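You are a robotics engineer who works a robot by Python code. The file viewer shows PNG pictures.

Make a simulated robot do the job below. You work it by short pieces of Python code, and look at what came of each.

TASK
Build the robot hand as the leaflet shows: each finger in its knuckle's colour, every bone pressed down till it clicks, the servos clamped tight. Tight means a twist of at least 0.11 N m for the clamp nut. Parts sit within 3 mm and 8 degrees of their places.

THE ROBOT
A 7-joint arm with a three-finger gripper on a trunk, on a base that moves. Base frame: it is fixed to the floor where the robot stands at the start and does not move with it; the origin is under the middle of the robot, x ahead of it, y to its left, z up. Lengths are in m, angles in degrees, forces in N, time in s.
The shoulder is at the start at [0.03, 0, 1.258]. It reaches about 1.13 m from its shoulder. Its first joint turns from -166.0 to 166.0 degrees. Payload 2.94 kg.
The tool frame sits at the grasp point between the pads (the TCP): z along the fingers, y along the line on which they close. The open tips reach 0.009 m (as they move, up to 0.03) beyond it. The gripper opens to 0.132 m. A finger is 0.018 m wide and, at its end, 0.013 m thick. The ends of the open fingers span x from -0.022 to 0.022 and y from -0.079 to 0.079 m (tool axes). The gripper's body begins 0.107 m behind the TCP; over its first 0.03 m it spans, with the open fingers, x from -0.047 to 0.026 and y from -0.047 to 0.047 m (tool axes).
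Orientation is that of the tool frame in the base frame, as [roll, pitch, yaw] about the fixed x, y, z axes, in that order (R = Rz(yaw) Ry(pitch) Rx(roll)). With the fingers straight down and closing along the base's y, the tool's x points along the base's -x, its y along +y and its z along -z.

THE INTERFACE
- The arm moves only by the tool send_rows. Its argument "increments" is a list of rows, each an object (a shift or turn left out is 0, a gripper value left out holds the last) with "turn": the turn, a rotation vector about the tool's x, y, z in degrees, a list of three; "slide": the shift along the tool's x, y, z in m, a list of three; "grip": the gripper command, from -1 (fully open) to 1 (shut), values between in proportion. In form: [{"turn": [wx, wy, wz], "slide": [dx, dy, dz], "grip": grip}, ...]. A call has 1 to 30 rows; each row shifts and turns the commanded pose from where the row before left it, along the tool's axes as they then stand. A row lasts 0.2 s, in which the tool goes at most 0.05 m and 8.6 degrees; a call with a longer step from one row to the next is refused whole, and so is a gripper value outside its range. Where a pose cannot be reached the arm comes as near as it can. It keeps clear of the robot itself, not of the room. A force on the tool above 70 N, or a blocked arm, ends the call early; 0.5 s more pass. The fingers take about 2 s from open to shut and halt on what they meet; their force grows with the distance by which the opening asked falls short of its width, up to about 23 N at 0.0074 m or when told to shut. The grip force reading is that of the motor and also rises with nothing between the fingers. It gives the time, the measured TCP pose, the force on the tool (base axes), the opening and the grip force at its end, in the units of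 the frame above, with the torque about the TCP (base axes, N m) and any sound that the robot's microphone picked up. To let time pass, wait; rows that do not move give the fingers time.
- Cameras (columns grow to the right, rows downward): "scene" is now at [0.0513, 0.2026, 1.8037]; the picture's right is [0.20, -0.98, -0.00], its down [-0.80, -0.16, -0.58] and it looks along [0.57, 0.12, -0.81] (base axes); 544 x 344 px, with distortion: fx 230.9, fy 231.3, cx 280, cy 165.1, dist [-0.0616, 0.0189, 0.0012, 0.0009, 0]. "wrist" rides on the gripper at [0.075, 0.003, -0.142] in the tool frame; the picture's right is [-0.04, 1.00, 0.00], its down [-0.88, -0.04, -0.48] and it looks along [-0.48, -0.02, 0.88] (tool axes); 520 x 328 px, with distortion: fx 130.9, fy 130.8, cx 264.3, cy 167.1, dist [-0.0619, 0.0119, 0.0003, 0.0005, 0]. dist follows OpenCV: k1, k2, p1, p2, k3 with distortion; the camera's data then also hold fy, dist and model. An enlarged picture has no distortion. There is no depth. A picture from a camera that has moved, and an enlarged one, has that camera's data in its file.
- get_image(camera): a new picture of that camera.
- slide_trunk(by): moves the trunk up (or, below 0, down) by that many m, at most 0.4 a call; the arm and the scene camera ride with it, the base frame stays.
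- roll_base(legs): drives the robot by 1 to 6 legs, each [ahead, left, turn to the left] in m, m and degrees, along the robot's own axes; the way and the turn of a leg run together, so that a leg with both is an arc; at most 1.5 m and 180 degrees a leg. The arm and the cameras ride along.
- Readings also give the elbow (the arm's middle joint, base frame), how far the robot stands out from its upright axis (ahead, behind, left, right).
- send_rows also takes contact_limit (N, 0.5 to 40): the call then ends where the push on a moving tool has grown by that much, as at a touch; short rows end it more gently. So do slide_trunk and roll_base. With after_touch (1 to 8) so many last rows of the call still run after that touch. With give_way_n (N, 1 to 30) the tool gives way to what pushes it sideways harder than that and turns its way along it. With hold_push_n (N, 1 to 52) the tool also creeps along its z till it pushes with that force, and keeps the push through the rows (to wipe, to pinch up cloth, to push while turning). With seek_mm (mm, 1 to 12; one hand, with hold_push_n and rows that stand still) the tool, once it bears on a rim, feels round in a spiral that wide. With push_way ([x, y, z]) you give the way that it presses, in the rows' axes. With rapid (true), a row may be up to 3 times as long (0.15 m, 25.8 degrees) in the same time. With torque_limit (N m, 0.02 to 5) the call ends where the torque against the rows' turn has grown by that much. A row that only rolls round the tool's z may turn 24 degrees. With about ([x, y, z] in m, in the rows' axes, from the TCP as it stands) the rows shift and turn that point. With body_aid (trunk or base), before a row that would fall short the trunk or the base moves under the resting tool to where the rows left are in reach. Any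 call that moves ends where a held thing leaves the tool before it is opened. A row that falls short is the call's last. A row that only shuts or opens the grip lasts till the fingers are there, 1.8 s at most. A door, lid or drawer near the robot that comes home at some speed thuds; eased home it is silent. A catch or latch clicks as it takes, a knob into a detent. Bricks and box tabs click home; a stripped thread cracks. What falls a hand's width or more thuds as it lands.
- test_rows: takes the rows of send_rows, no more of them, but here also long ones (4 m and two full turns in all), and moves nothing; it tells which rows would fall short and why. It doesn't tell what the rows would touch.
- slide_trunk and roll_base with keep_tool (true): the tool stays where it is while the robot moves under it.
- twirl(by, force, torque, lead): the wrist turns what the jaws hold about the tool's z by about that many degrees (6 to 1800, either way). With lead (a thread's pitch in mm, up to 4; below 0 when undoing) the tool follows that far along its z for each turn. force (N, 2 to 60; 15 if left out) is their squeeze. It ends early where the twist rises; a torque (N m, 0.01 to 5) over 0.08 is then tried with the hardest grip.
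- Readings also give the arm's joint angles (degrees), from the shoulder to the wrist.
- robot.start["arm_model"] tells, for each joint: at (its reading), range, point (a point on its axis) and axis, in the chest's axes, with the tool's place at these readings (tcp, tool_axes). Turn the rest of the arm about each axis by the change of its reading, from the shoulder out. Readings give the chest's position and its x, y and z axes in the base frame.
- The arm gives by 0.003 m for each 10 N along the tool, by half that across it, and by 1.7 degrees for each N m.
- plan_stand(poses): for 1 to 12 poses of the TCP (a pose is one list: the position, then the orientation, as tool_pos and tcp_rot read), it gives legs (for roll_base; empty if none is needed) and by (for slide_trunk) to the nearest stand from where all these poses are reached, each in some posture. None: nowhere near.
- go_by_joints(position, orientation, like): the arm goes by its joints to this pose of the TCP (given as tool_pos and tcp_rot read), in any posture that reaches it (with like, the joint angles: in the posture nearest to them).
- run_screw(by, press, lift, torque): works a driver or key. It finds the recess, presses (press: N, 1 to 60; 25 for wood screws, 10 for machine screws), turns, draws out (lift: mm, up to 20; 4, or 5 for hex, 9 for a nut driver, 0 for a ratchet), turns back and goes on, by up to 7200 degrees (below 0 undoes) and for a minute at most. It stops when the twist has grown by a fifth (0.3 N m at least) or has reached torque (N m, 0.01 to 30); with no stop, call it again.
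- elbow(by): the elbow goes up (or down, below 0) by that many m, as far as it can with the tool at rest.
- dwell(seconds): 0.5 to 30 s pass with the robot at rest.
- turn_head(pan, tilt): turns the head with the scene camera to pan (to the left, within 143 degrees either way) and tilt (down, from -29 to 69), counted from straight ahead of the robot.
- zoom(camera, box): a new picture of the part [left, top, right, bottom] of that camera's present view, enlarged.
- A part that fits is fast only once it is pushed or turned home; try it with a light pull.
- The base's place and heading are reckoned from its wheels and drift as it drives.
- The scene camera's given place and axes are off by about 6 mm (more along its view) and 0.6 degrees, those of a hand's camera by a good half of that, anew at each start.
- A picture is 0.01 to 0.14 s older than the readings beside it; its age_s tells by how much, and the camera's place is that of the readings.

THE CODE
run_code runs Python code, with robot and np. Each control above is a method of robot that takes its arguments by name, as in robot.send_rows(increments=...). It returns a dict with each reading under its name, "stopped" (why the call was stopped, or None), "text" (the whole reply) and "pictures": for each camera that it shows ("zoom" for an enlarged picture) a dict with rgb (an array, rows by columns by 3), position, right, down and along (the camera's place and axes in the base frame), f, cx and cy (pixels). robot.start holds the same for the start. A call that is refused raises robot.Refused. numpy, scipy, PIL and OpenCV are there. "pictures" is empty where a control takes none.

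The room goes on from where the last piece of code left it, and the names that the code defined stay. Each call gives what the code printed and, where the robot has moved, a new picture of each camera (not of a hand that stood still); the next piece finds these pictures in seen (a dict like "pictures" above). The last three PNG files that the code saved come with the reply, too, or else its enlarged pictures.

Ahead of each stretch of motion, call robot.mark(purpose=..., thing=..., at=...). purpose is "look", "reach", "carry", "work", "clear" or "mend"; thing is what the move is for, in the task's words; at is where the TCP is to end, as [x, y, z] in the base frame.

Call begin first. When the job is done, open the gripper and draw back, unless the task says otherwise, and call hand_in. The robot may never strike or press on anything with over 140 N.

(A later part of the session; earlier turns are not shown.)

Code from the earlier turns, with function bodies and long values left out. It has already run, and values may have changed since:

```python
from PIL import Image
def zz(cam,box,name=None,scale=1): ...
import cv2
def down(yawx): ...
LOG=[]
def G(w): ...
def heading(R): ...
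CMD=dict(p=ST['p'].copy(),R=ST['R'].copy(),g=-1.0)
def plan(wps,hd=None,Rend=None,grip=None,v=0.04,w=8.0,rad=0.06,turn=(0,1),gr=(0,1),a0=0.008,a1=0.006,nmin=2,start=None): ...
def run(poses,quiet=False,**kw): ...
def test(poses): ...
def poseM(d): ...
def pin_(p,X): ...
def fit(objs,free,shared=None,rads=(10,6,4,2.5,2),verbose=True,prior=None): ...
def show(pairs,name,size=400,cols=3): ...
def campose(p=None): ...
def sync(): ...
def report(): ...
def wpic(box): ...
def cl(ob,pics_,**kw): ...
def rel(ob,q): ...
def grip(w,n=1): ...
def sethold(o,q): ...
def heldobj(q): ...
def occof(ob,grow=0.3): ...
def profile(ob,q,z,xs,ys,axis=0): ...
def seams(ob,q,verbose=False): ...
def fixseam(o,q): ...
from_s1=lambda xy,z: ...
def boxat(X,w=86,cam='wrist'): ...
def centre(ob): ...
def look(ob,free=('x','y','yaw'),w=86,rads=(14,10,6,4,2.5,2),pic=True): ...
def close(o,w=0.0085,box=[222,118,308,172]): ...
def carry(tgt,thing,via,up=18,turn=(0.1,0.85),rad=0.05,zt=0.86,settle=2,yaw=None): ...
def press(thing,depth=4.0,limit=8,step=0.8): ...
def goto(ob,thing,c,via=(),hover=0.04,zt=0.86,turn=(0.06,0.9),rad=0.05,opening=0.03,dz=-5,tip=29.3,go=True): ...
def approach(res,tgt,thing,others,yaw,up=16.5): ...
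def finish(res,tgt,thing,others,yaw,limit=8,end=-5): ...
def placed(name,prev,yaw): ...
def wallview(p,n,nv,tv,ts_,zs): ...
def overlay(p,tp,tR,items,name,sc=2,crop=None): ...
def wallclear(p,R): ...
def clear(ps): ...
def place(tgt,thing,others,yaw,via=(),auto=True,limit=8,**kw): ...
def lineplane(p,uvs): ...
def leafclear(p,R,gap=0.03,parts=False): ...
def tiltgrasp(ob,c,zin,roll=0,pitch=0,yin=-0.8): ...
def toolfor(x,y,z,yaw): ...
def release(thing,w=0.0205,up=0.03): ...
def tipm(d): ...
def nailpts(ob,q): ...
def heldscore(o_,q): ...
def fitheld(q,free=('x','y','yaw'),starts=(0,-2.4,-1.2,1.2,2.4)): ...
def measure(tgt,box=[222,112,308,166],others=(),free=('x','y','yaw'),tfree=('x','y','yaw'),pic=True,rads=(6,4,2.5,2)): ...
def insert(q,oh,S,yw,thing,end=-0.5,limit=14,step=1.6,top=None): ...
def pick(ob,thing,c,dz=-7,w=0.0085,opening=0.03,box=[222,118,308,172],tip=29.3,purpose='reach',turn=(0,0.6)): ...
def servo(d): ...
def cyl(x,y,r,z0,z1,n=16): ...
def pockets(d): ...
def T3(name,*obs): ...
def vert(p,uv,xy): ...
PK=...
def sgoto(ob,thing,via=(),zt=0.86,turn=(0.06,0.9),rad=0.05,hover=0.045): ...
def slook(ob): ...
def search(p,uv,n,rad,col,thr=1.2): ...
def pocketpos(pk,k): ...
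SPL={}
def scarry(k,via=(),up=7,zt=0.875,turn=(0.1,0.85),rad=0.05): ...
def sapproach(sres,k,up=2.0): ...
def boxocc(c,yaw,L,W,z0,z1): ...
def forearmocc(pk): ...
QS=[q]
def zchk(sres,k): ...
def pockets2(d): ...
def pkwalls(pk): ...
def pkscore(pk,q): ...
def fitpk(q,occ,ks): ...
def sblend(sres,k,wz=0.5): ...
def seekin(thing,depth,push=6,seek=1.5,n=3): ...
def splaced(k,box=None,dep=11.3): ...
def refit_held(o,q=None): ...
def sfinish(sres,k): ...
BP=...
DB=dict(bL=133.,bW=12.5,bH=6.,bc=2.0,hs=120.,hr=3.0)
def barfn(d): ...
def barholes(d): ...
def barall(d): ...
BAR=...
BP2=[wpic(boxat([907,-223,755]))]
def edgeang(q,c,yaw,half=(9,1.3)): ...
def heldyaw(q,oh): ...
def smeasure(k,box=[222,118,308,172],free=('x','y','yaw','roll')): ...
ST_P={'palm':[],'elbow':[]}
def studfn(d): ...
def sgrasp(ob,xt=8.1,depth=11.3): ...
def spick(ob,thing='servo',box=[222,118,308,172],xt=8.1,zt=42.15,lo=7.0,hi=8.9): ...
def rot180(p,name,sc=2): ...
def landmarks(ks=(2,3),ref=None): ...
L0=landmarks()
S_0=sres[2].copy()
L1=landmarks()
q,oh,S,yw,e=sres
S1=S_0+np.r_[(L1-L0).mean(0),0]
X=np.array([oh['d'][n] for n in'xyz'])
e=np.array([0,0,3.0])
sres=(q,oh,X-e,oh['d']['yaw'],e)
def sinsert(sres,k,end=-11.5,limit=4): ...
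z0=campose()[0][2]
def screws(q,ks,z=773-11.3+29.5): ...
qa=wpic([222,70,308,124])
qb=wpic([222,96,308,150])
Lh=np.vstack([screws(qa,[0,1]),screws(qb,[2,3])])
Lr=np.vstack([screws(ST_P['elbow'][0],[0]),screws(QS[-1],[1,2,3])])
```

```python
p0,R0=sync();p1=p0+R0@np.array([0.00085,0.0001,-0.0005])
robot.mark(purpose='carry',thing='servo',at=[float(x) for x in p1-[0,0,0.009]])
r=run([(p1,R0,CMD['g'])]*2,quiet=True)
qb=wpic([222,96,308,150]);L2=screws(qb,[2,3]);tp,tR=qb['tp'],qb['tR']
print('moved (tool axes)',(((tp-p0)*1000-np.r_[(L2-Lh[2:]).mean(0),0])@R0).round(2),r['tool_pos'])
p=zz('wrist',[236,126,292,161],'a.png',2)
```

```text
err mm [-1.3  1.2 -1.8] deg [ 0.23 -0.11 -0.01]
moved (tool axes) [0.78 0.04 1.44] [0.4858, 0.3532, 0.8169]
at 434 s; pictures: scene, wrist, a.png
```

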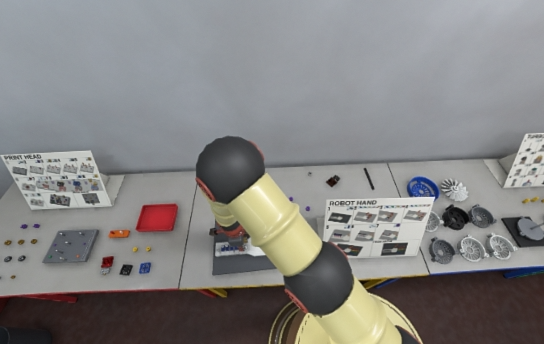

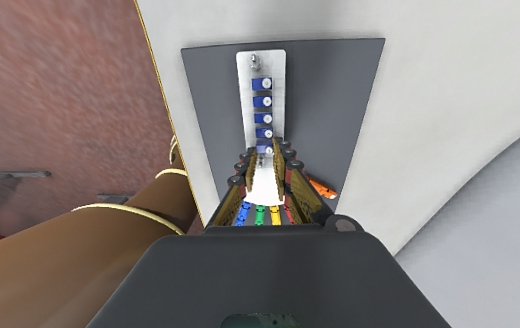

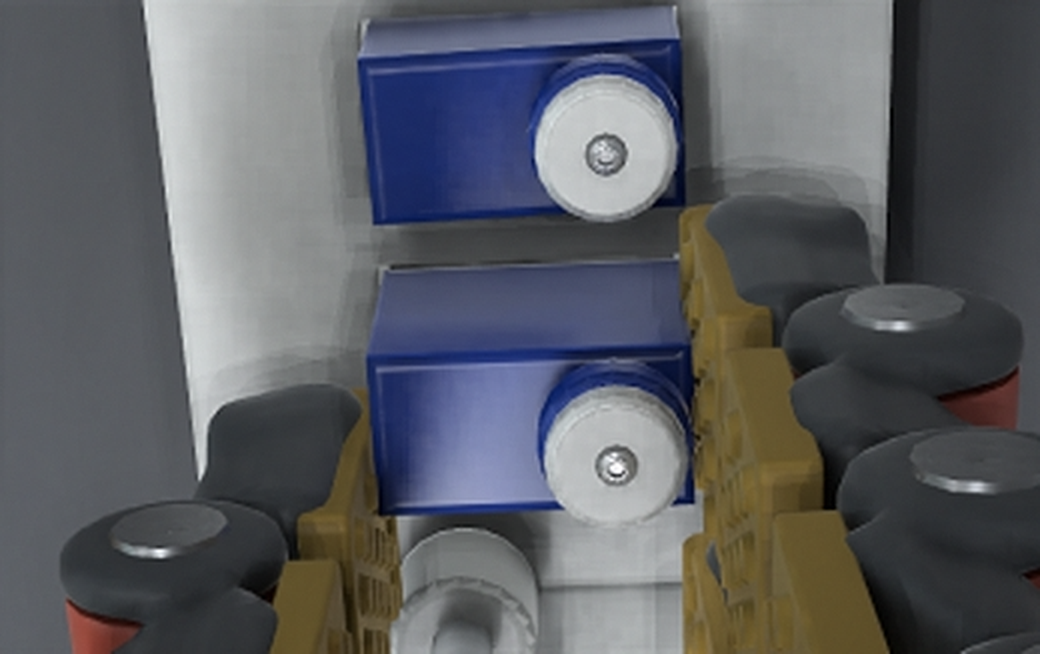

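```python
z0=r['tool_pos'][2]
r=press('servo',depth=11.7,limit=4,step=1.3)
print('went down',(z0-r['tool_pos'][2])*1000)
p=zz('wrist',[236,126,292,161],'a.png',2)
```

```text
clock: 435.6 | tool_pos: [0.4855, 0.3532, 0.8137] | tcp_rot: [-179.8, 0.5, 107.5] | contact_force: [1.8, -0.9, 0.7] | torque: [-0.06, -0.07, -0.03] | finger_gap: 0.0227 | grasp_force: 18.2 | joint angles: [-56.8, 59.3, -9.5, 118.8, -1.3, 11.6, 130.9] | joints allow a turn about the tool's z of: [40.0, -300.0] | chest position: [0.1766, -0.0736, 1.2532] | stopped in row 5: the force on the tool changed by as much as was asked; the commanded pose now lies on the row's line, as far along as the tool got
STOPPED stopped in row 5: the force on the tool changed by as much as was asked; the commanded pose now lies on the row's line, as far along as the tool got
cam-derived [487.1 352.3 815.3] hd 107.23 tilt [-0.07 -0.56] | err [ 1.56 -0.93  1.65] [-0.03  0.03 -0.27]
went down 3.1999999999999806
at 436 s; pictures: scene, wrist, a.png
```

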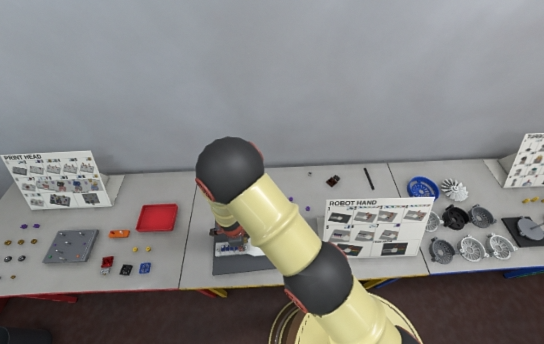

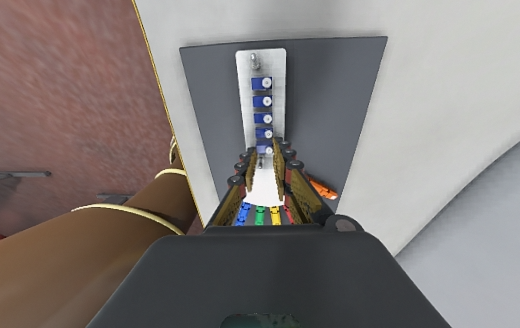

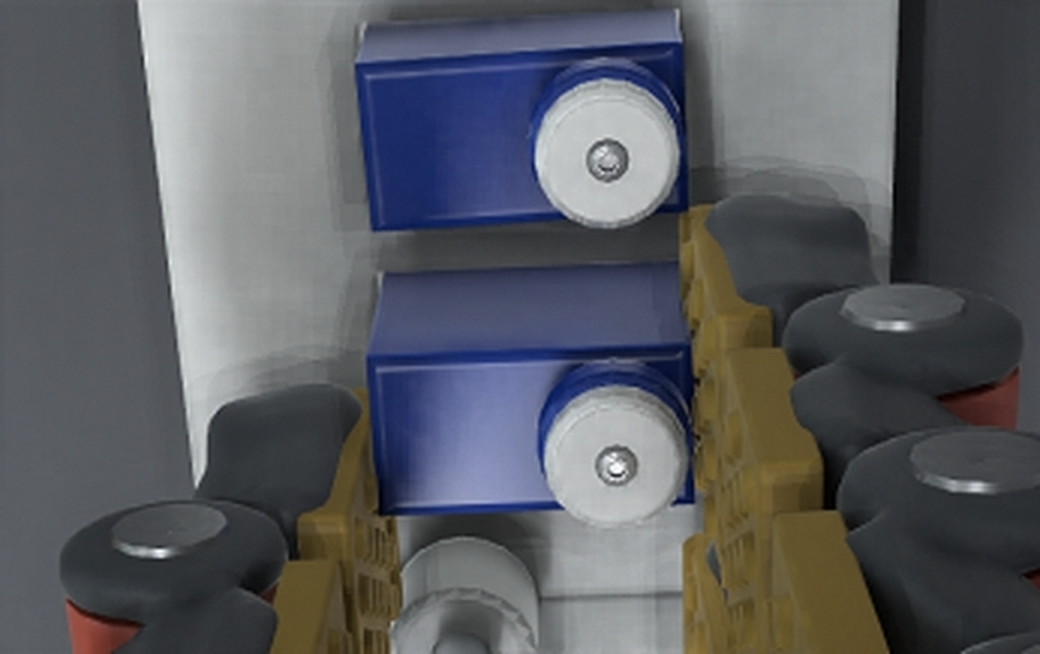

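```python
r=release('servo',w=0.030,up=0.035)
o,q=splaced(4)
qa=wpic([215,70,315,133]);qb=wpic([215,110,315,173])
Image.fromarray(np.vstack([x['rgb'][:327,:520].astype(np.uint8).repeat(2,0).repeat(2,1) for x in(qa,qb)])).save('a.png')
```

```text
err mm [-0.9  0.5 -0.8] deg [ 0.65 -0.35  0.07]
released; force [-0.3, -0.6, -1.0] gap 0.0299 []
4 servo - pocket (tool axes) [ 0.97  0.25 11.3 ] -0.13 | z free [ 1.14  0.25 10.7 ]
2 servo - pocket (tool axes) [ 0.66 -0.16 11.3 ] -0.42 | z free [ 0.72 -0.16 10.95]
3 servo - pocket (tool axes) [ 0.87  0.38 11.3 ] 1.84 | z free [ 1.05  0.38 10.38]
at 438 s; pictures: scene, wrist, c.png, a.png
```

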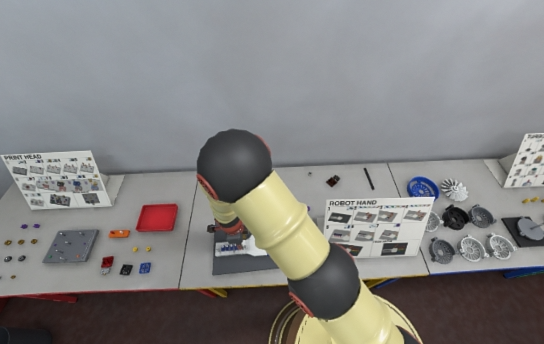

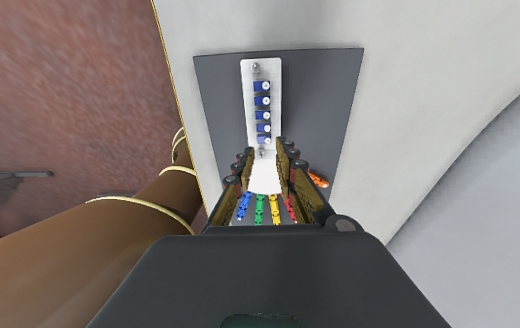

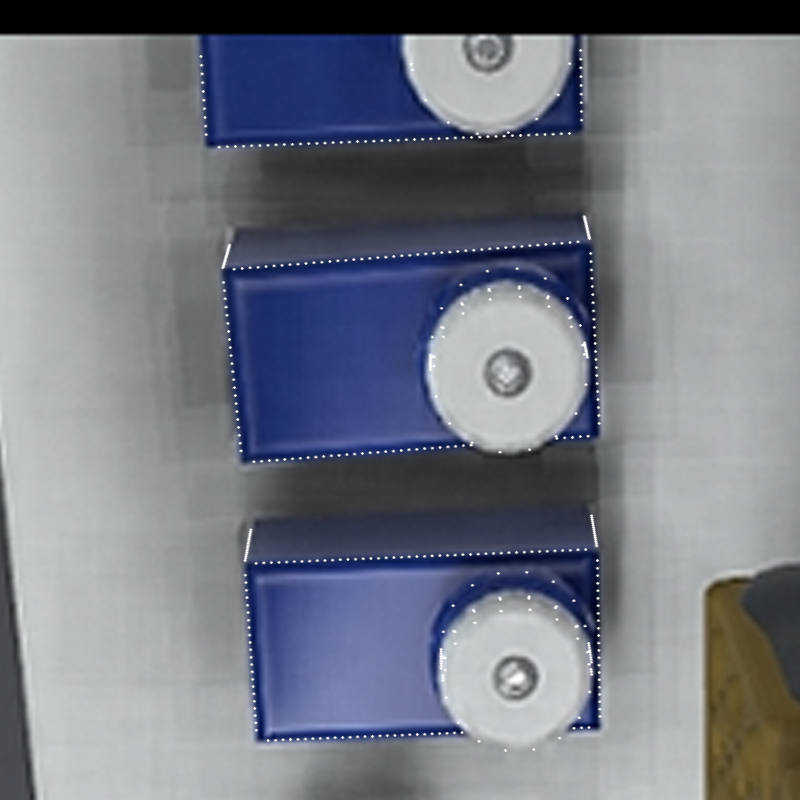

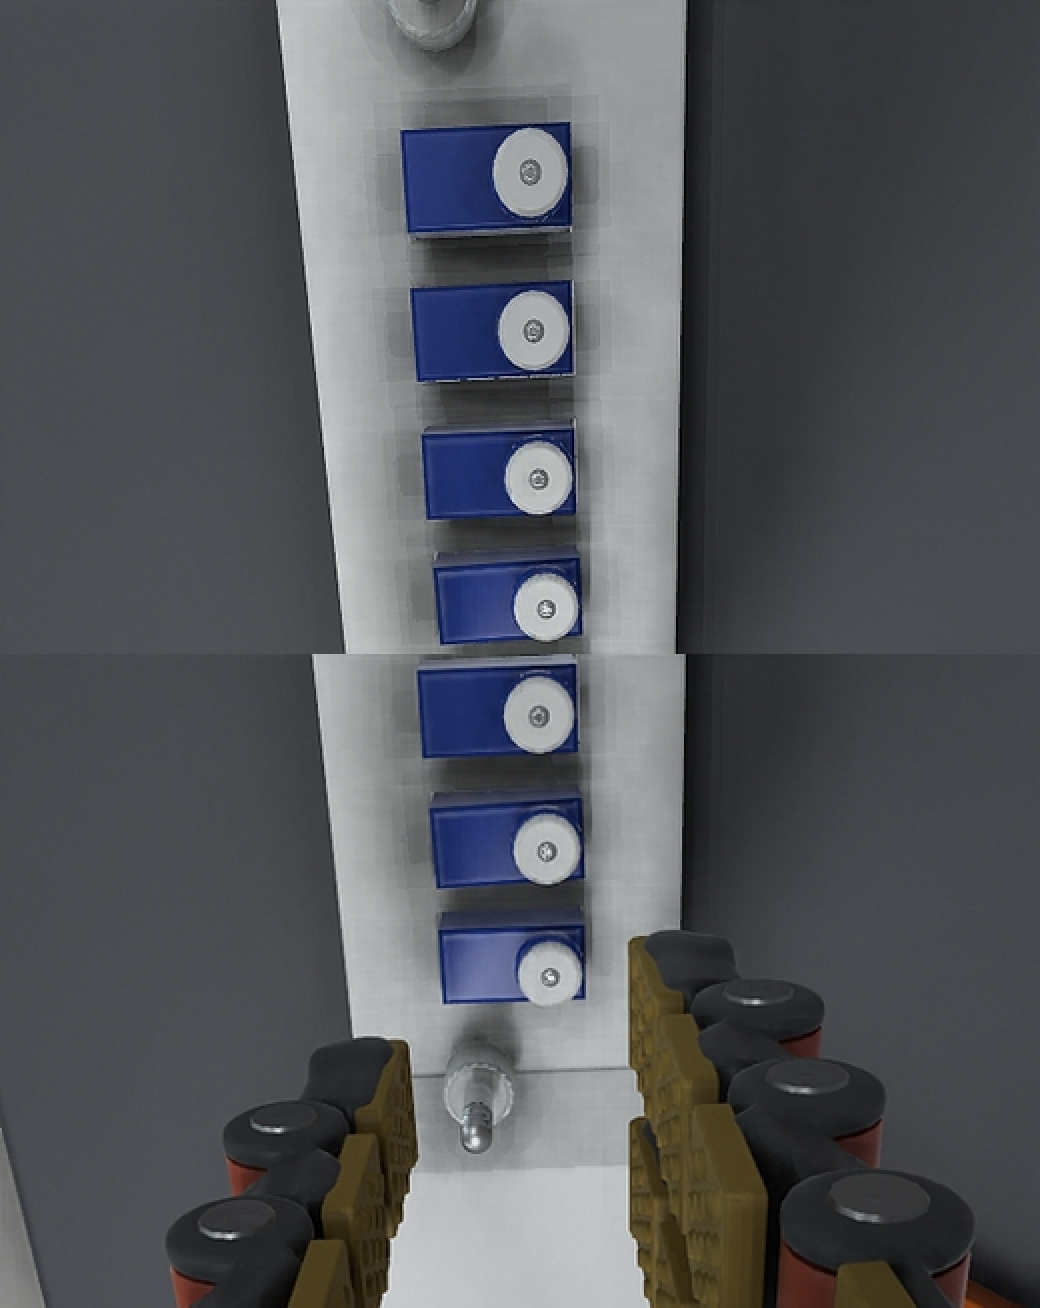

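```python
FQ=[qa,qb,wpic(boxat([448.7,453.2,790])),wpic(boxat([483.5,338.3,790]))]
BAR['fn']=barfn;BAR['base']=DB
def bgrasp(ob,z=780.6):
    d=ob['d'];hd=(d['yaw']+180)%360;R=down(hd);p=np.array([d['x'],d['y'],0])-R@np.array([0,-0.85,0]);p[2]=z;return p*0.001,hd
pg,hg=bgrasp(BAR);p0,_=sync();ph=pg+[0,0,0.04];zt=0.865
ps=plan([[p0[0],p0[1],zt],[0.83,0.17,zt],[ph[0],ph[1],zt],ph],hd=hg,grip=G(0.026),turn=(0.06,0.9),gr=(0.2,0.3),rad=0.12,w=8.3,a1=0.005)
test(ps);c=clear(ps);print(hg,pg)
if c>0.025:
    robot.mark(purpose='reach',thing='clamp bar',at=[float(x) for x in pg])
    r=run(ps);report()
    def barpics():
        tp,tR=campose();c=np.array([BAR['d']['x'],BAR['d']['y'],BAR['d']['z']+8]);a=np.radians(BAR['d']['yaw']);u=np.array([np.cos(a),np.sin(a),0])
        return [wpic(boxat(c+u*s)) for s in(-45,45)]
    qs=barpics();B1=cl(BAR,qs);fit([B1],['x','y','yaw'],rads=(12,8,5,3,2));show([(B1,p_) for p_ in qs],'a.png',size=600)
```

```text
27 rows; ['every row is in reach']
clearance: leaflet 0.112 (row 14 of 27), wall 0.050
197.97980323129758 [ 0.9641 -0.2027  0.7806]
clock: 444.3 | tool_pos: [0.962, -0.2042, 0.8218] | tcp_rot: [-179.8, -0.3, -162.1] | contact_force: [0.5, -0.1, 0.4] | torque: [0.0, -0.03, 0.0] | finger_gap: 0.0265 | grasp_force: 0.2 | joint angles: [9.4, 76.9, -10.2, 67.9, -0.2, 45.2, -27.1] | joints allow a turn about the tool's z of: [200.0, -140.0] | chest position: [0.1808, -0.0785, 1.254]
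err mm [-2.1 -1.5  1.2] deg [-0.28  0.22 -0.08]
cam-derived [ 961.7 -203.9  820.7] hd 197.89 tilt [-0.18 -0.13] | err [-2.4  -1.17  0.08] [-0.13  0.18 -0.09]
n 376 of 376 med 0.61 inl 0.73
bar {'x': 963.07, 'y': -202.23, 'z': 746.55, 'yaw': 18.12}
at 444 s; pictures: scene, wrist, a.png
```

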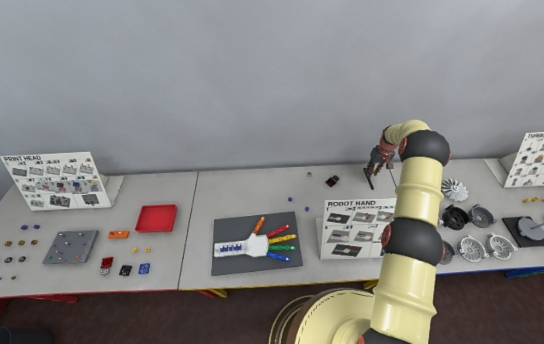

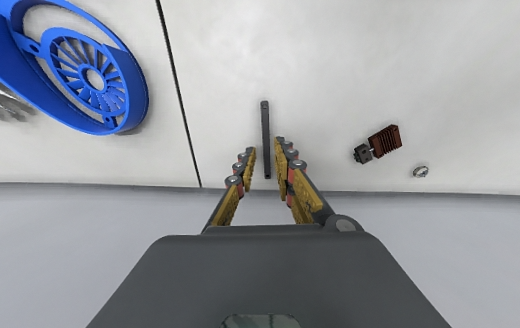

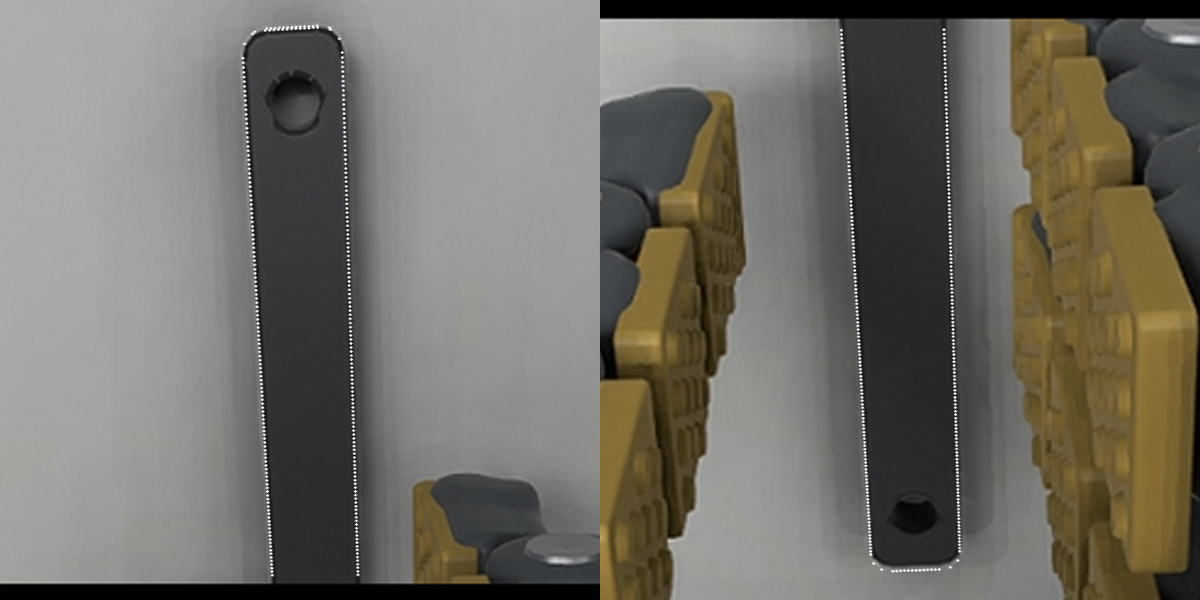

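```python
B0=cl(BAR,BP);B2=cl(BAR,BP2);B1=cl(B1,qs)
for H0 in (6,8.5):
    sh=dict(DB);sh['bH']=H0;obs=[cl(B0,BP),cl(B1,qs)];fit(obs,['x','y','yaw'],shared=(sh,['bL','bW','bH','bc']),rads=(4,2.5,2,2),prior=dict(bL=3,bH=3))
pz=zz('wrist',[214,116,246,146],'b.png',2) if False else None
q_=BP[2];im=np.clip((q_['rgb'].astype(np.float32)/255)**0.55*300,0,255).astype(np.uint8)
a_=cv2.resize(im[130:230,200:320],None,fx=7,fy=7,interpolation=cv2.INTER_CUBIC)
q_=qs[1];uv=pin_(q_,np.array([[1021,-183,753.]]))[0].astype(int);im=np.clip((q_['rgb'].astype(np.float32)/255)**0.55*300,0,255).astype(np.uint8)
b_=cv2.resize(im[uv[1]-25:uv[1]+25,uv[0]-30:uv[0]+30],None,fx=14,fy=14,interpolation=cv2.INTER_CUBIC)
Image.fromarray(np.hstack([a_,b_])).save('a.png')
```

```text
n 1272 of 1284 med 0.13 inl 0.98
{'bL': 137.32, 'bW': 12.02, 'bH': 8.05, 'bc': 2.69}
bar {'x': 964.65, 'y': -203.59, 'z': 746.55, 'yaw': 18.03}
bar {'x': 963.32, 'y': -202.04, 'z': 746.55, 'yaw': 18.11}
n 1271 of 1284 med 0.13 inl 0.98
{'bL': 137.33, 'bW': 12.02, 'bH': 8.05, 'bc': 2.68}
bar {'x': 964.65, 'y': -203.59, 'z': 746.55, 'yaw': 18.03}
bar {'x': 963.32, 'y': -202.04, 'z': 746.55, 'yaw': 18.11}
at 444 s; pictures: a.png
```

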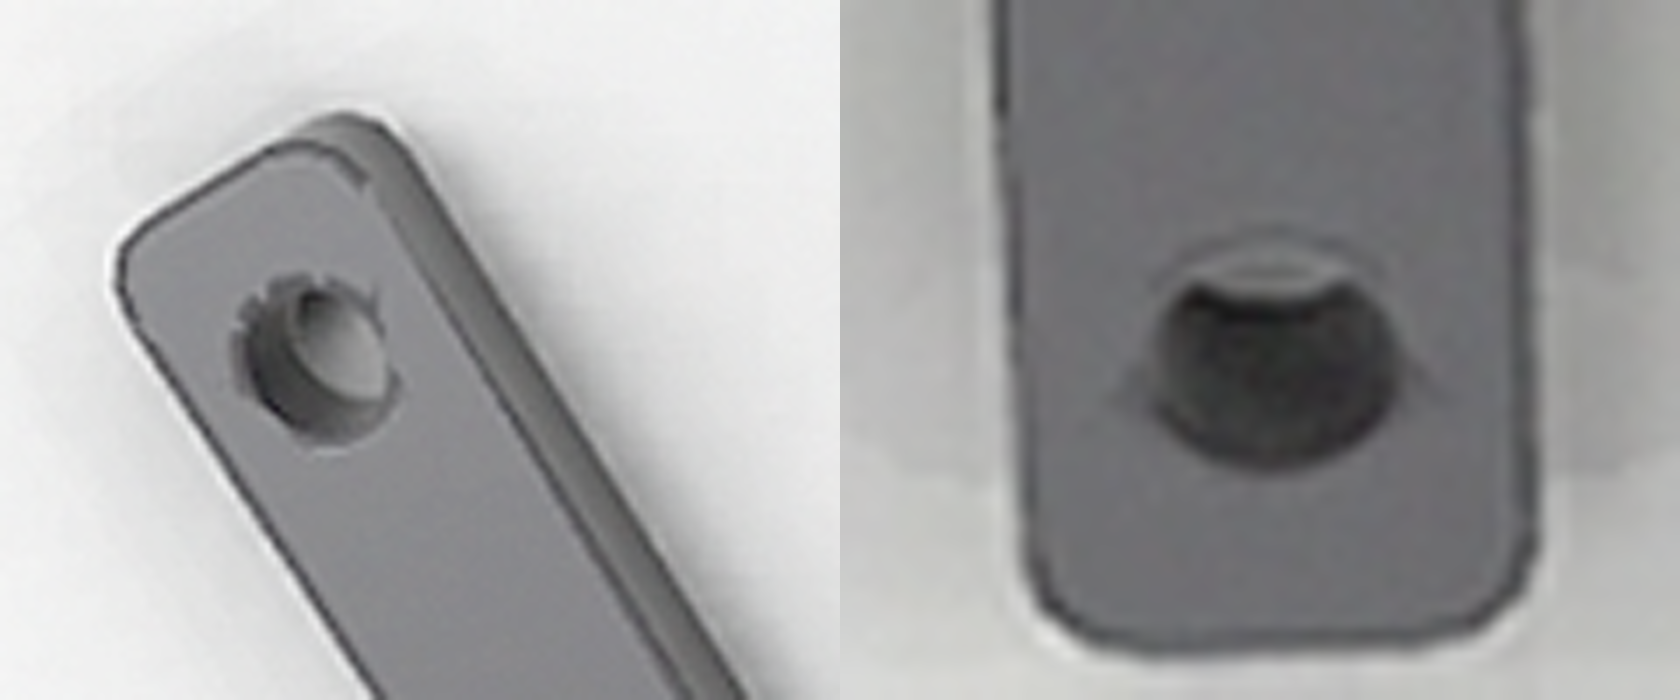

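```python
DB.update(bL=137.3,bW=12.0,bH=8.05,bc=2.7,hr=2.9);BAR['d'].update(obs[1]['d'])
pg,hg=bgrasp(BAR,780.3);p0,_=sync()
ps=plan([pg+[0,0,0.025],pg+[0,0,0.005]],hd=hg,turn=(0,0.5),a1=0.004,rad=0.02)
robot.mark(purpose='reach',thing='clamp bar',at=[float(x) for x in pg])
r=run(ps,quiet=True)
qs=barpics();B1=cl(BAR,qs);fit([B1],['x','y','yaw'],rads=(12,8,5,3,2));fit([B1],['x','y','z','yaw'],rads=(3,2,2));print(rel(B1,qs[0])[0].round(2),r['tool_pos']);report()
```

```text
err mm [-0.8 -0.2  0.8] deg [-0.22  0.35 -0.21]
n 351 of 351 med 0.29 inl 1.0
bar {'x': 964.19, 'y': -203.1, 'z': 746.55, 'yaw': 18.12}
n 351 of 351 med 0.28 inl 1.0
bar {'x': 964.16, 'y': -203.1, 'z': 746.8, 'yaw': 18.12}
[-0.04 -1.65 40.  ] [0.9623, -0.2014, 0.7861]
cam-derived [ 963.8 -201.5  786.8] hd 197.89 tilt [-0.25 -0.13] | err [ 0.73 -0.23  1.5 ] [-0.13  0.25 -0.22]
at 446 s; pictures: scene, wrist, 933_zoom.png, 935_zoom.png
```

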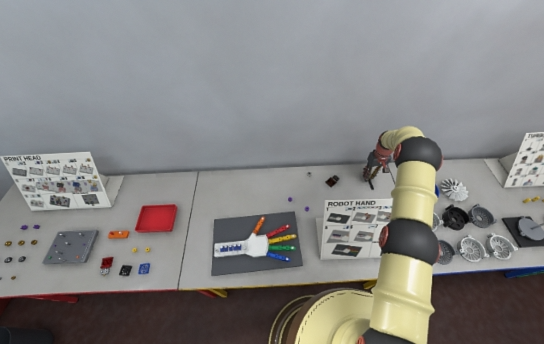

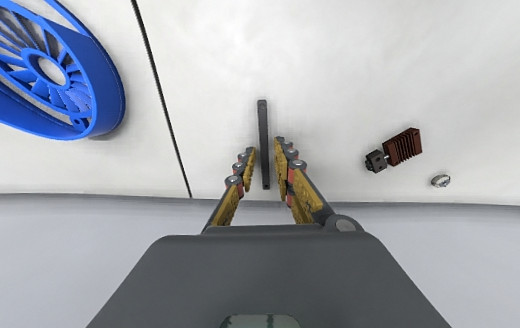

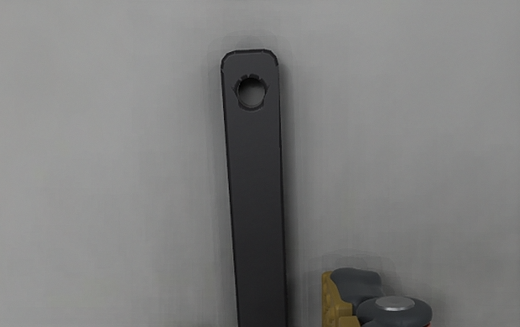

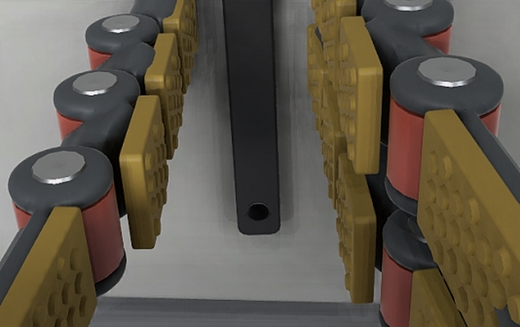

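```python
p0,R0=sync();p1=p0+R0@np.array([0,-0.0008,0.0066]);R1=down(heading(R0)+0.2)
ps=plan([p1],Rend=R1,a0=0.001,a1=0.0007,v=0.002)
r=run(ps,contact_limit=3)
qs=barpics();B1=cl(BAR,qs);fit([B1],['x','y','yaw'],rads=(12,8,5,3,2),verbose=False);fit([B1],['x','y','z','yaw'],rads=(3,2,2));tl=rel(B1,qs[0])[0];print(tl.round(2),r['tool_pos'])
if 32<tl[2]<34.3:
    grip(0.0035);qs=barpics();B1=cl(B1,qs);fit([B1],['x','y','yaw'],rads=(12,8,5,3,2),verbose=False);fit([B1],['x','y','z','yaw'],rads=(3,2,2));sethold(B1,qs[0])
show([(B1,p_) for p_ in qs],'a.png',size=600)
```

```text
clock: 447.7 | tool_pos: [0.9623, -0.2015, 0.7795] | tcp_rot: [180.0, 0.1, -161.6] | contact_force: [0.2, 0.0, 0.3] | torque: [0.05, 0.0, -0.02] | finger_gap: 0.0265 | grasp_force: 0.1 | joint angles: [9.3, 80.7, -9.1, 64.5, 0.1, 43.4, -27.7] | joints allow a turn about the tool's z of: [200.0, -140.0] | chest position: [0.1808, -0.0785, 1.254] | stopped in row 6: the force on the tool changed by as much as was asked; the commanded pose now lies on the row's line, as far along as the tool got
STOPPED stopped in row 6: the force on the tool changed by as much as was asked; the commanded pose now lies on the row's line, as far along as the tool got
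n 347 of 347 med 0.25 inl 0.99
bar {'x': 963.37, 'y': -201.32, 'z': 746.52, 'yaw': 18.05}
[-0.76 -0.77 32.8 ] [0.9623, -0.2015, 0.7795]
clock: 448.6 | tool_pos: [0.9631, -0.2009, 0.7794] | tcp_rot: [180.0, 0.0, -161.6] | contact_force: [-0.2, 0.2, -1.0] | mean force: [-0.02, -0.14, 0.37] | torque: [0.0, 0.0, 0.01] | finger_gap: 0.0118 | grasp_force: 19.4 | joint angles: [9.3, 80.7, -9.1, 64.4, 0.1, 43.5, -27.7] | joints allow a turn about the tool's z of: [200.0, -140.0] | chest position: [0.1809, -0.0785, 1.254]
n 310 of 316 med 0.27 inl 0.97
bar {'x': 963.27, 'y': -201.02, 'z': 746.32, 'yaw': 18.26}
in tool [-0.52 -0.93 32.91] ypr [-0.08  0.06 -0.05]
at 449 s; pictures: scene, wrist, a.png
```

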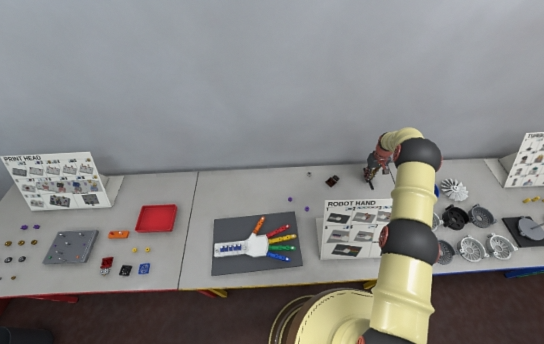

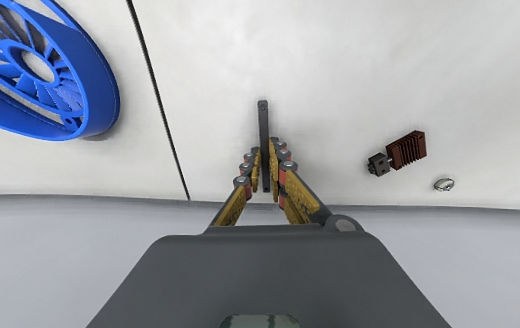

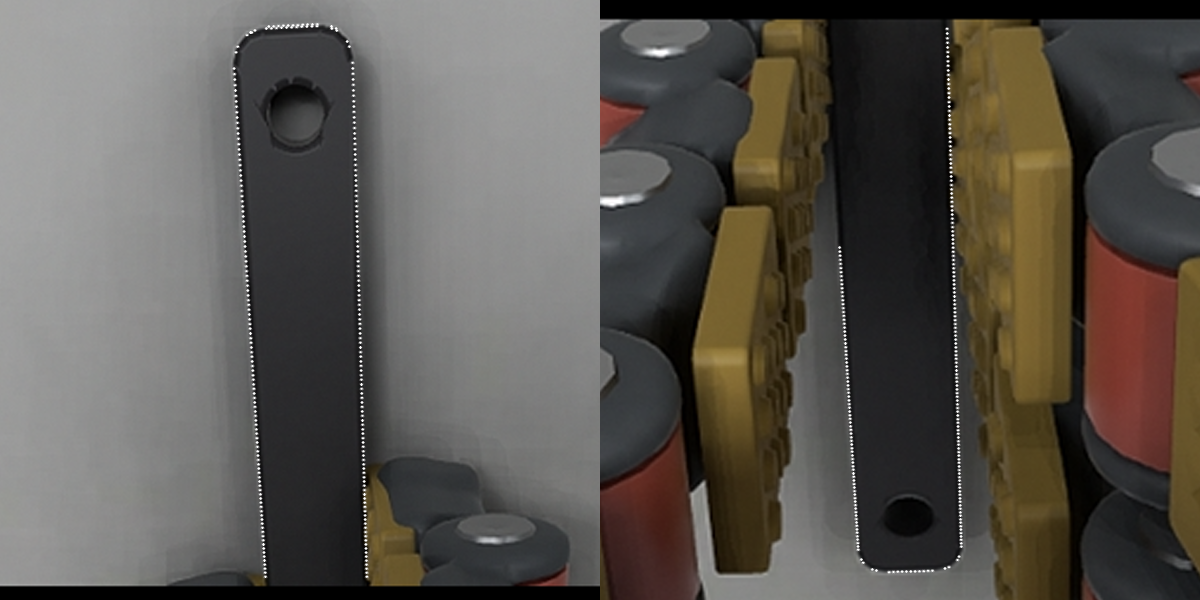

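```python
def ringfn(d):
    return [cyl(d.get('ox',0),d.get('oy',0),d['r'],0,0.02,24)]
Rb,tb=poseM(B1['full']);HO=[]
for s,q_ in zip((-1,1),qs):
    c=Rb@np.array([s*60.7,0,7.6])+tb;o_=dict(name='hole',fn=ringfn,col=None,base=dict(r=2.9),d=dict(x=c[0],y=c[1],z=c[2],yaw=0,r=2.9),pics=[q_],occ=[])
    fit([o_],['x','y','r'],rads=(4,3,2,2),prior=dict(r=0.3));HO.append(o_);print('hole in bar',(Rb.T@(np.array([o_['d'][n] for n in'xyz'])-tb)).round(2))
show([(o_,q_) for o_,q_ in zip(HO,qs)],'a.png',size=400)
DF=dict(xe=-73.,we=26.,xw=61.,ww=25.,yc=0.,yw=0.)
def fafn(d):
    return [np.array([(x,yc+s*w,z) for x,w,yc in((d['xe'],d['we'],d['yc']),(d['xw'],d['ww'],d['yw'])) for s in(1,-1) for z in(0,-0.02)],float)]
def faocc(ob):
    d={**ob['base'],**ob['d']};a=np.radians(d['yaw']);u=np.array([np.cos(a),np.sin(a)]);v=np.array([-u[1],u[0]]);c=np.array([d['x'],d['y']])
    return [boxocc(c+u*(d['xw']+8),d['yaw'],22,80,d['z']-1,d['z']+1)]+[boxocc(c+u*d['xe']+s*v*d['we'],d['yaw'],10,10,d['z']-1,d['z']+1) for s in(1,-1)]
FA=dict(name='forearm',fn=fafn,col=None,base=DF,d=dict(x=472.2,y=397.7,z=773.,yaw=-72.8),pics=FQ,occ=[]);FA['occ']=faocc(FA)
sh=dict(DF);fit([FA],[],shared=(sh,['xe','we','ww','yc','yw']),rads=(20,14,10,6,4,2.5,2),prior=dict(xe=5,we=5,ww=5,yc=2,yw=2));DF.update(sh)
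show([(FA,q_) for q_ in FQ],'b.png',size=500,cols=2)
```

```text
Traceback (most recent call last):
  File "code151", line 6, in <module>
    fit([o_],['x','y','r'],rads=(4,3,2,2),prior=dict(r=0.3));HO.append(o_);print('hole in bar',(Rb.T@(np.array([o_['d'][n] for n in'xyz'])-tb)).round(2))
    ~~~^^^^^^^^^^^^^^^^^^^^^^^^^^^^^^^^^^^^^^^^^^^^^^^^^^^^^
  File "code20", line 106, in fit
    I,J,Tt,uv,n=samples(ob['fn'],d,p,p.get('occ',[])+ob.get('occ',[]))
                ~~~~~~~^^^^^^^^^^^^^^^^^^^^^^^^^^^^^^^^^^^^^^^^^^^^^^^
  File "code22", line 9, in samples
    I,J,Tt,uv,n=_samples(fn,d,p,occ,step)
                ~~~~~~~~^^^^^^^^^^^^^^^^^
  File "code20", line 68, in samples
    I,J,Tt=np.array(I),np.array(J),np.array(Tt)[:,None];V=np.vstack(Vs);X=V[I]*(1-Tt)+V[J]*Tt
                                                                          ~^^^
IndexError: arrays used as indices must be of integer (or boolean) type
at 449 s; pictures: none, as the robot has not moved
```

```python
def ringfn(d):
    return [cyl(0,0,d['r'],0,0.02,14)]
Rb,tb=poseM(B1['full']);HO=[]
for s,q_ in zip((-1,1),qs):
    c=Rb@np.array([s*60.7,0,7.6])+tb;o_=dict(name='hole',fn=ringfn,col=None,base=dict(r=2.9),d=dict(x=c[0],y=c[1],z=c[2],yaw=0,r=2.9),pics=[q_],occ=[])
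    fit([o_],['x','y','r'],rads=(4,3,2,2),prior=dict(r=0.3));HO.append(o_);print('hole in bar',(Rb.T@(np.array([o_['d'][n] for n in'xyz'])-tb)).round(2))
show([(o_,q_) for o_,q_ in zip(HO,qs)],'a.png',size=400)
DF=dict(xe=-73.,we=26.,xw=61.,ww=25.,yc=0.,yw=0.)
def fafn(d):
    return [np.array([(x,yc+s*w,z) for x,w,yc in((d['xe'],d['we'],d['yc']),(d['xw'],d['ww'],d['yw'])) for s in(1,-1) for z in(0,-0.02)],float)]
def faocc(ob):
    d={**ob['base'],**ob['d']};a=np.radians(d['yaw']);u=np.array([np.cos(a),np.sin(a)]);v=np.array([-u[1],u[0]]);c=np.array([d['x'],d['y']])
    return [boxocc(c+u*(d['xw']+8),d['yaw'],22,80,d['z']-1,d['z']+1)]+[boxocc(c+u*d['xe']+s*v*d['we'],d['yaw'],10,10,d['z']-1,d['z']+1) for s in(1,-1)]
FA=dict(name='forearm',fn=fafn,col=None,base=DF,d=dict(x=472.2,y=397.7,z=773.,yaw=-72.8),pics=FQ,occ=[]);FA['occ']=faocc(FA)
sh=dict(DF);fit([FA],[],shared=(sh,['xe','we','ww','yc','yw']),rads=(20,14,10,6,4,2.5,2),prior=dict(xe=5,we=5,ww=5,yc=2,yw=2));DF.update(sh)
show([(FA,q_) for q_ in FQ],'b.png',size=500,cols=2)
```

```text
n 18 of 20 med 0.04 inl 0.94
hole {'x': 905.74, 'y': -219.99, 'z': np.float64(753.92), 'yaw': 0, 'r': 2.99}
hole in bar [-60.58   0.     7.6 ]
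n 21 of 21 med 0.07 inl 1.0
hole {'x': 1021.27, 'y': -181.86, 'z': np.float64(753.92), 'yaw': 0, 'r': 2.94}
hole in bar [61.08  0.02  7.6 ]
Traceback (most recent call last):
  File "code152", line 7, in <module>
    show([(o_,q_) for o_,q_ in zip(HO,qs)],'a.png',size=400)
    ~~~~^^^^^^^^^^^^^^^^^^^^^^^^^^^^^^^^^^^^^^^^^^^^^^^^^^^^
  File "code20", line 131, in show
    U=[samples(ob['fn'],ob.get('full',{**ob.get('base',D),**ob['d']}),p,p.get('occ',[])+ob.get('occ',[]),0.5)[3] for ob in obs_];uv=np.vstack(U)
       ~~~~~~~^^^^^^^^^^^^^^^^^^^^^^^^^^^^^^^^^^^^^^^^^^^^^^^^^^^^^^^^^^^^^^^^^^^^^^^^^^^^^^^^^^^^^^^^^^^^^^^
  File "code22", line 9, in samples
    I,J,Tt,uv,n=_samples(fn,d,p,occ,step)
                ~~~~~~~~^^^^^^^^^^^^^^^^^
  File "code20", line 68, in samples
    I,J,Tt=np.array(I),np.array(J),np.array(Tt)[:,None];V=np.vstack(Vs);X=V[I]*(1-Tt)+V[J]*Tt
                                                                          ~^^^
IndexError: arrays used as indices must be of integer (or boolean) type
at 449 s; pictures: none, as the robot has not moved
```

```python
DB['hs']=121.6
DF=dict(xe=-73.,we=26.,xw=61.,ww=25.,yc=0.,yw=0.)
def fafn(d):
    return [np.array([(x,yc+s*w,z) for x,w,yc in((d['xe'],d['we'],d['yc']),(d['xw'],d['ww'],d['yw'])) for s in(1,-1) for z in(0,-0.02)],float)]
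def faocc(ob):
    d={**ob['base'],**ob['d']};a=np.radians(d['yaw']);u=np.array([np.cos(a),np.sin(a)]);v=np.array([-u[1],u[0]]);c=np.array([d['x'],d['y']])
    return [boxocc(c+u*(d['xw']+8),d['yaw'],22,80,d['z']-1,d['z']+1)]+[boxocc(c+u*d['xe']+s*v*d['we'],d['yaw'],10,10,d['z']-1,d['z']+1) for s in(1,-1)]
FA=dict(name='forearm',fn=fafn,col=None,base=DF,d=dict(x=472.2,y=397.7,z=773.,yaw=-72.8),pics=FQ,occ=[]);FA['occ']=faocc(FA)
sh=dict(DF);fit([FA],[],shared=(sh,['xe','we','ww','yc','yw']),rads=(20,14,10,6,4,2.5,2),prior=dict(xe=5,we=5,ww=5,yc=2,yw=2));DF.update(sh)
show([(FA,q_) for q_ in FQ],'b.png',size=500,cols=2)
def rowortho(qq,fa,x0,y0,z,half=12,res=0.05):
    s=np.arange(-half,half,res);a=np.radians(fa['d']['yaw']);u=np.array([np.cos(a),np.sin(a),0]);v=np.array([-u[1],u[0],0])
    C=np.array([fa['d']['x'],fa['d']['y'],fa['d']['z']+z])+u*x0+v*y0
    Xg=C+s[:,None,None]*u+s[None,:,None]*v;uv=pin_(qq,Xg.reshape(-1,3)).reshape(len(s),len(s),2).astype(np.float32)
    return cv2.remap(qq['rgb'].astype(np.uint8),uv[...,0],uv[...,1],cv2.INTER_CUBIC)
ims=[]
for qq,x0 in((FQ[2],-60.8),(FQ[3],60.8)):
    row=[]
    for z,rr in((0,6),(9.15,6),(28.5,2.5)):
        im=rowortho(qq,FA,x0,-6.5,z);cv2.circle(im,(240,240),int(rr/0.05),(255,255,0),1,cv2.LINE_AA);row.append(im)
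    ims.append(np.hstack(row))
Image.fromarray(np.vstack(ims)).save('a.png')
```

```text
n 558 of 560 med 0.07 inl 1.0
{'xe': -72.43, 'we': 28.1, 'ww': 28.15, 'yc': 0.24, 'yw': 0.13}
forearm {'x': 472.2, 'y': 397.7, 'z': 773.0, 'yaw': -72.8}
at 449 s; pictures: b.png, a.png
```

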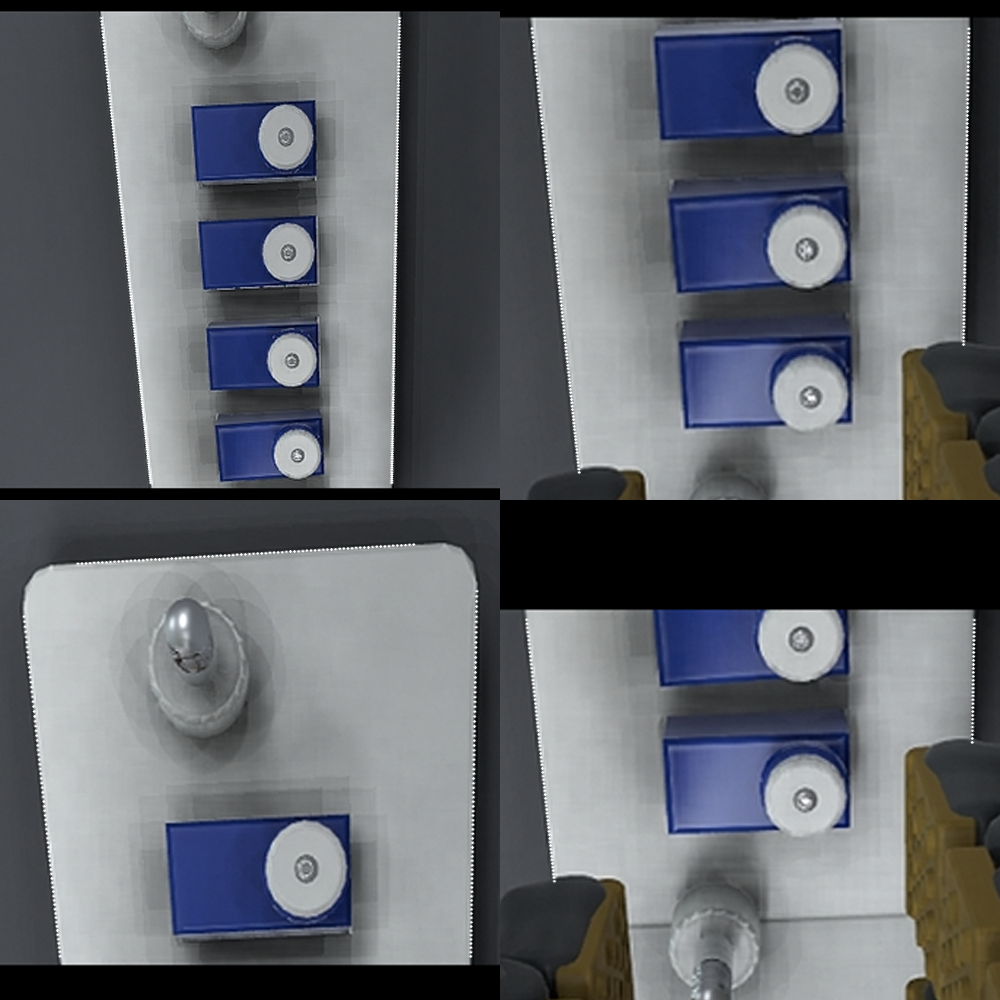

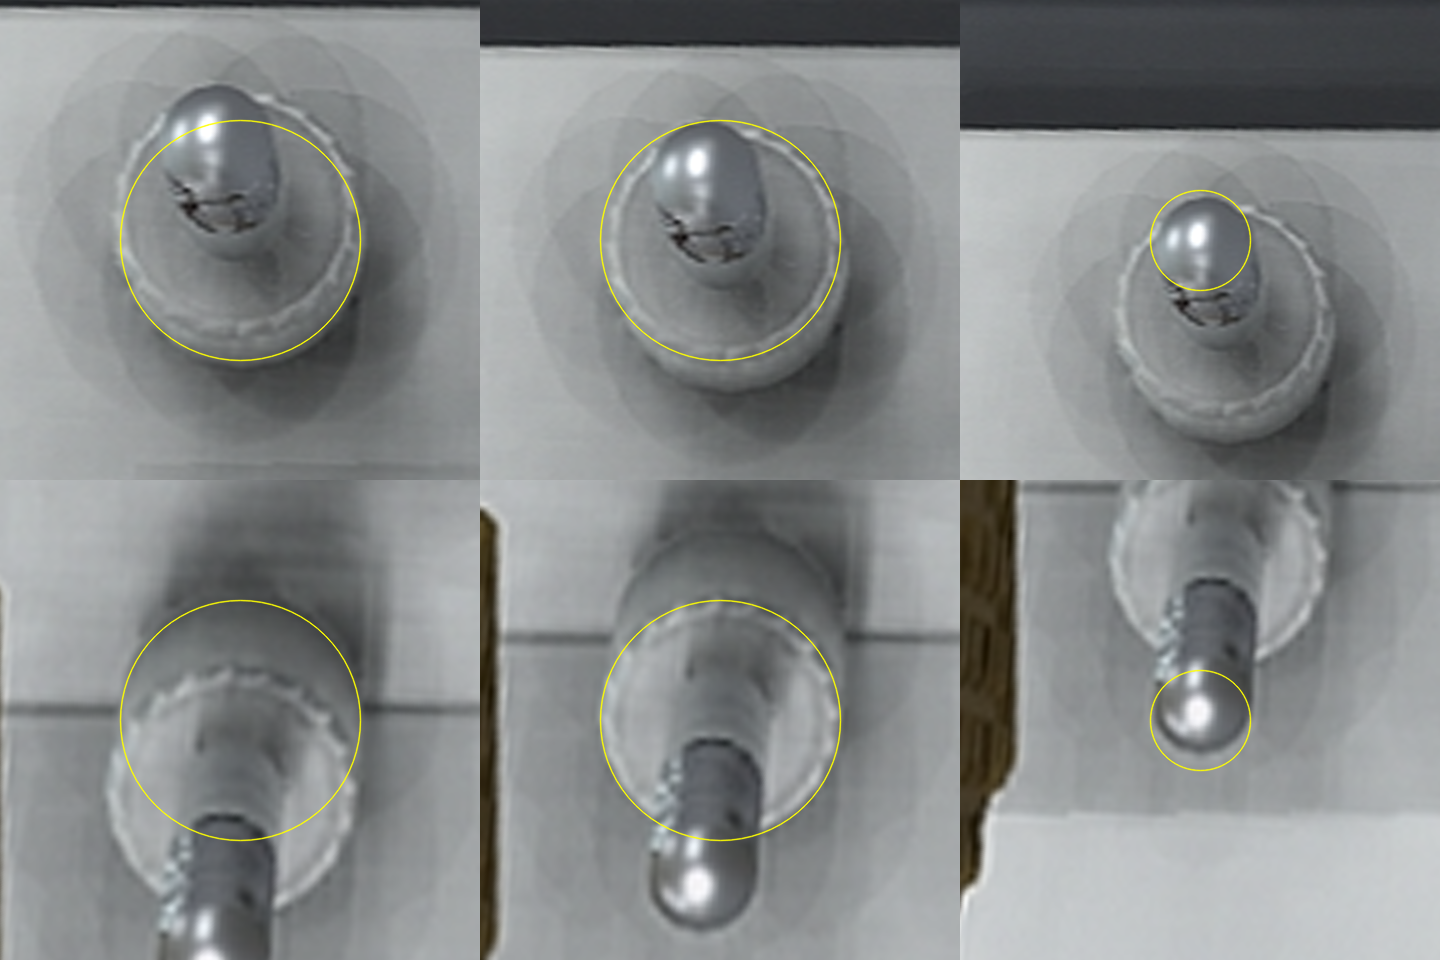

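```python
SX,SY=60.75,-6.45
def farow(fa,x,y,z):
    a=np.radians(fa['d']['yaw']);u=np.array([np.cos(a),np.sin(a),0]);v=np.array([-u[1],u[0],0]);return np.array([fa['d']['x'],fa['d']['y'],fa['d']['z']+z])+u*x+v*y
def fitfa(qs,occ=()):
    fa=cl(FA,qs);fa['occ']=faocc(fa)+list(occ)
    fit([fa],['x','y','yaw'],rads=(20,14,8,5,3),verbose=False);fa['occ']=faocc(fa)+list(occ);fit([fa],['x','y','z','yaw'],rads=(3,2.5,2),verbose=True);return fa
def bmeasure():
    qs=[wpic([222,72,308,126]),wpic([222,104,308,158]),wpic([222,150,308,204])]
    oh=heldobj(qs[0]);oh['pics']=qs;fit([oh],['x','y','yaw'],rads=(4,2.5,2),verbose=False);fit([oh],['x','y','yaw','pitch'],rads=(2.5,2),prior=dict(pitch=0.3));sethold(oh,qs[0])
    fa=fitfa(qs,occof(oh,0.8));Rb,tb=poseM(oh['full']);Rd=down(fa['d']['yaw']+180);E=[]
    for s in(-1,1):
        e=Rb@np.array([s*SX+0.2,0,0])+tb-farow(fa,s*SX,SY,29);E.append(e);print('elbow' if s<0 else 'palm ','hole - stud tip (tool x, y, up)',((e@Rd)*[1,1,-1]).round(2))
    show([([oh,fa],q_) for q_ in qs],'c.png',size=600,cols=3);return qs,oh,fa,np.array(E)
C=farow(FA,0,SY,29+5);pt,Rt=toolfor(C[0],C[1],C[2],FA['d']['yaw']);p0,_=sync();zt=0.872
ps=plan([[p0[0],p0[1],zt],[0.83,0.17,zt],[pt[0],pt[1],zt],pt],Rend=Rt,turn=(0.1,0.85),rad=0.08,w=8.3,a1=0.003,v=0.035);ps+=[ps[-1]]*2
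test(ps);c=clear(ps);print(heading(Rt),pt)
if c>0.06:
    robot.mark(purpose='carry',thing='clamp bar',at=[float(x) for x in pt])
    r=run(ps);report();bres=bmeasure()
```

```text
36 rows; ['every row is in reach']
clearance: leaflet 0.115 (row 11 of 36), wall 0.051
107.27694629932208 [0.4668 0.3966 0.8399]
clock: 457.4 | tool_pos: [0.4657, 0.3952, 0.8388] | tcp_rot: [179.8, 0.0, 107.3] | contact_force: [-0.5, 0.8, -0.5] | mean force: [0.22, 0.06, 0.01] | torque: [0.01, -0.01, 0.02] | finger_gap: 0.0118 | grasp_force: 18.7 | joint angles: [-60.9, 46.9, 10.7, 105.4, -0.3, 16.6, 133.9] | joints allow a turn about the tool's z of: [40.0, -300.0] | chest position: [0.176, -0.0729, 1.2539]
err mm [-1.1 -1.4 -1.1] deg [ 0.06 -0.19  0.02]
cam-derived [469.  395.7 839.9] hd 107.29 tilt [0.24 0.03] | err [ 2.22 -0.92 -0.01] [ 0.03 -0.24  0.01]
n 396 of 405 med 0.26 inl 0.95
bar {'x': 468.46, 'y': 394.82, 'z': np.float64(806.99), 'yaw': -72.73, 'pitch': -0.06, 'roll': np.float64(0.19)}
in tool [-0.61 -0.89 32.91] ypr [-0.02 -0.01 -0.05]
n 311 of 322 med 0.07 inl 0.98
forearm {'x': 473.77, 'y': 397.71, 'z': 775.9, 'yaw': -72.76}
elbow hole - stud tip (tool x, y, up) [-1.38  0.49  2.03]
palm  hole - stud tip (tool x, y, up) [-1.38  0.56  2.15]
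at 457 s; pictures: scene, wrist, c.png
```

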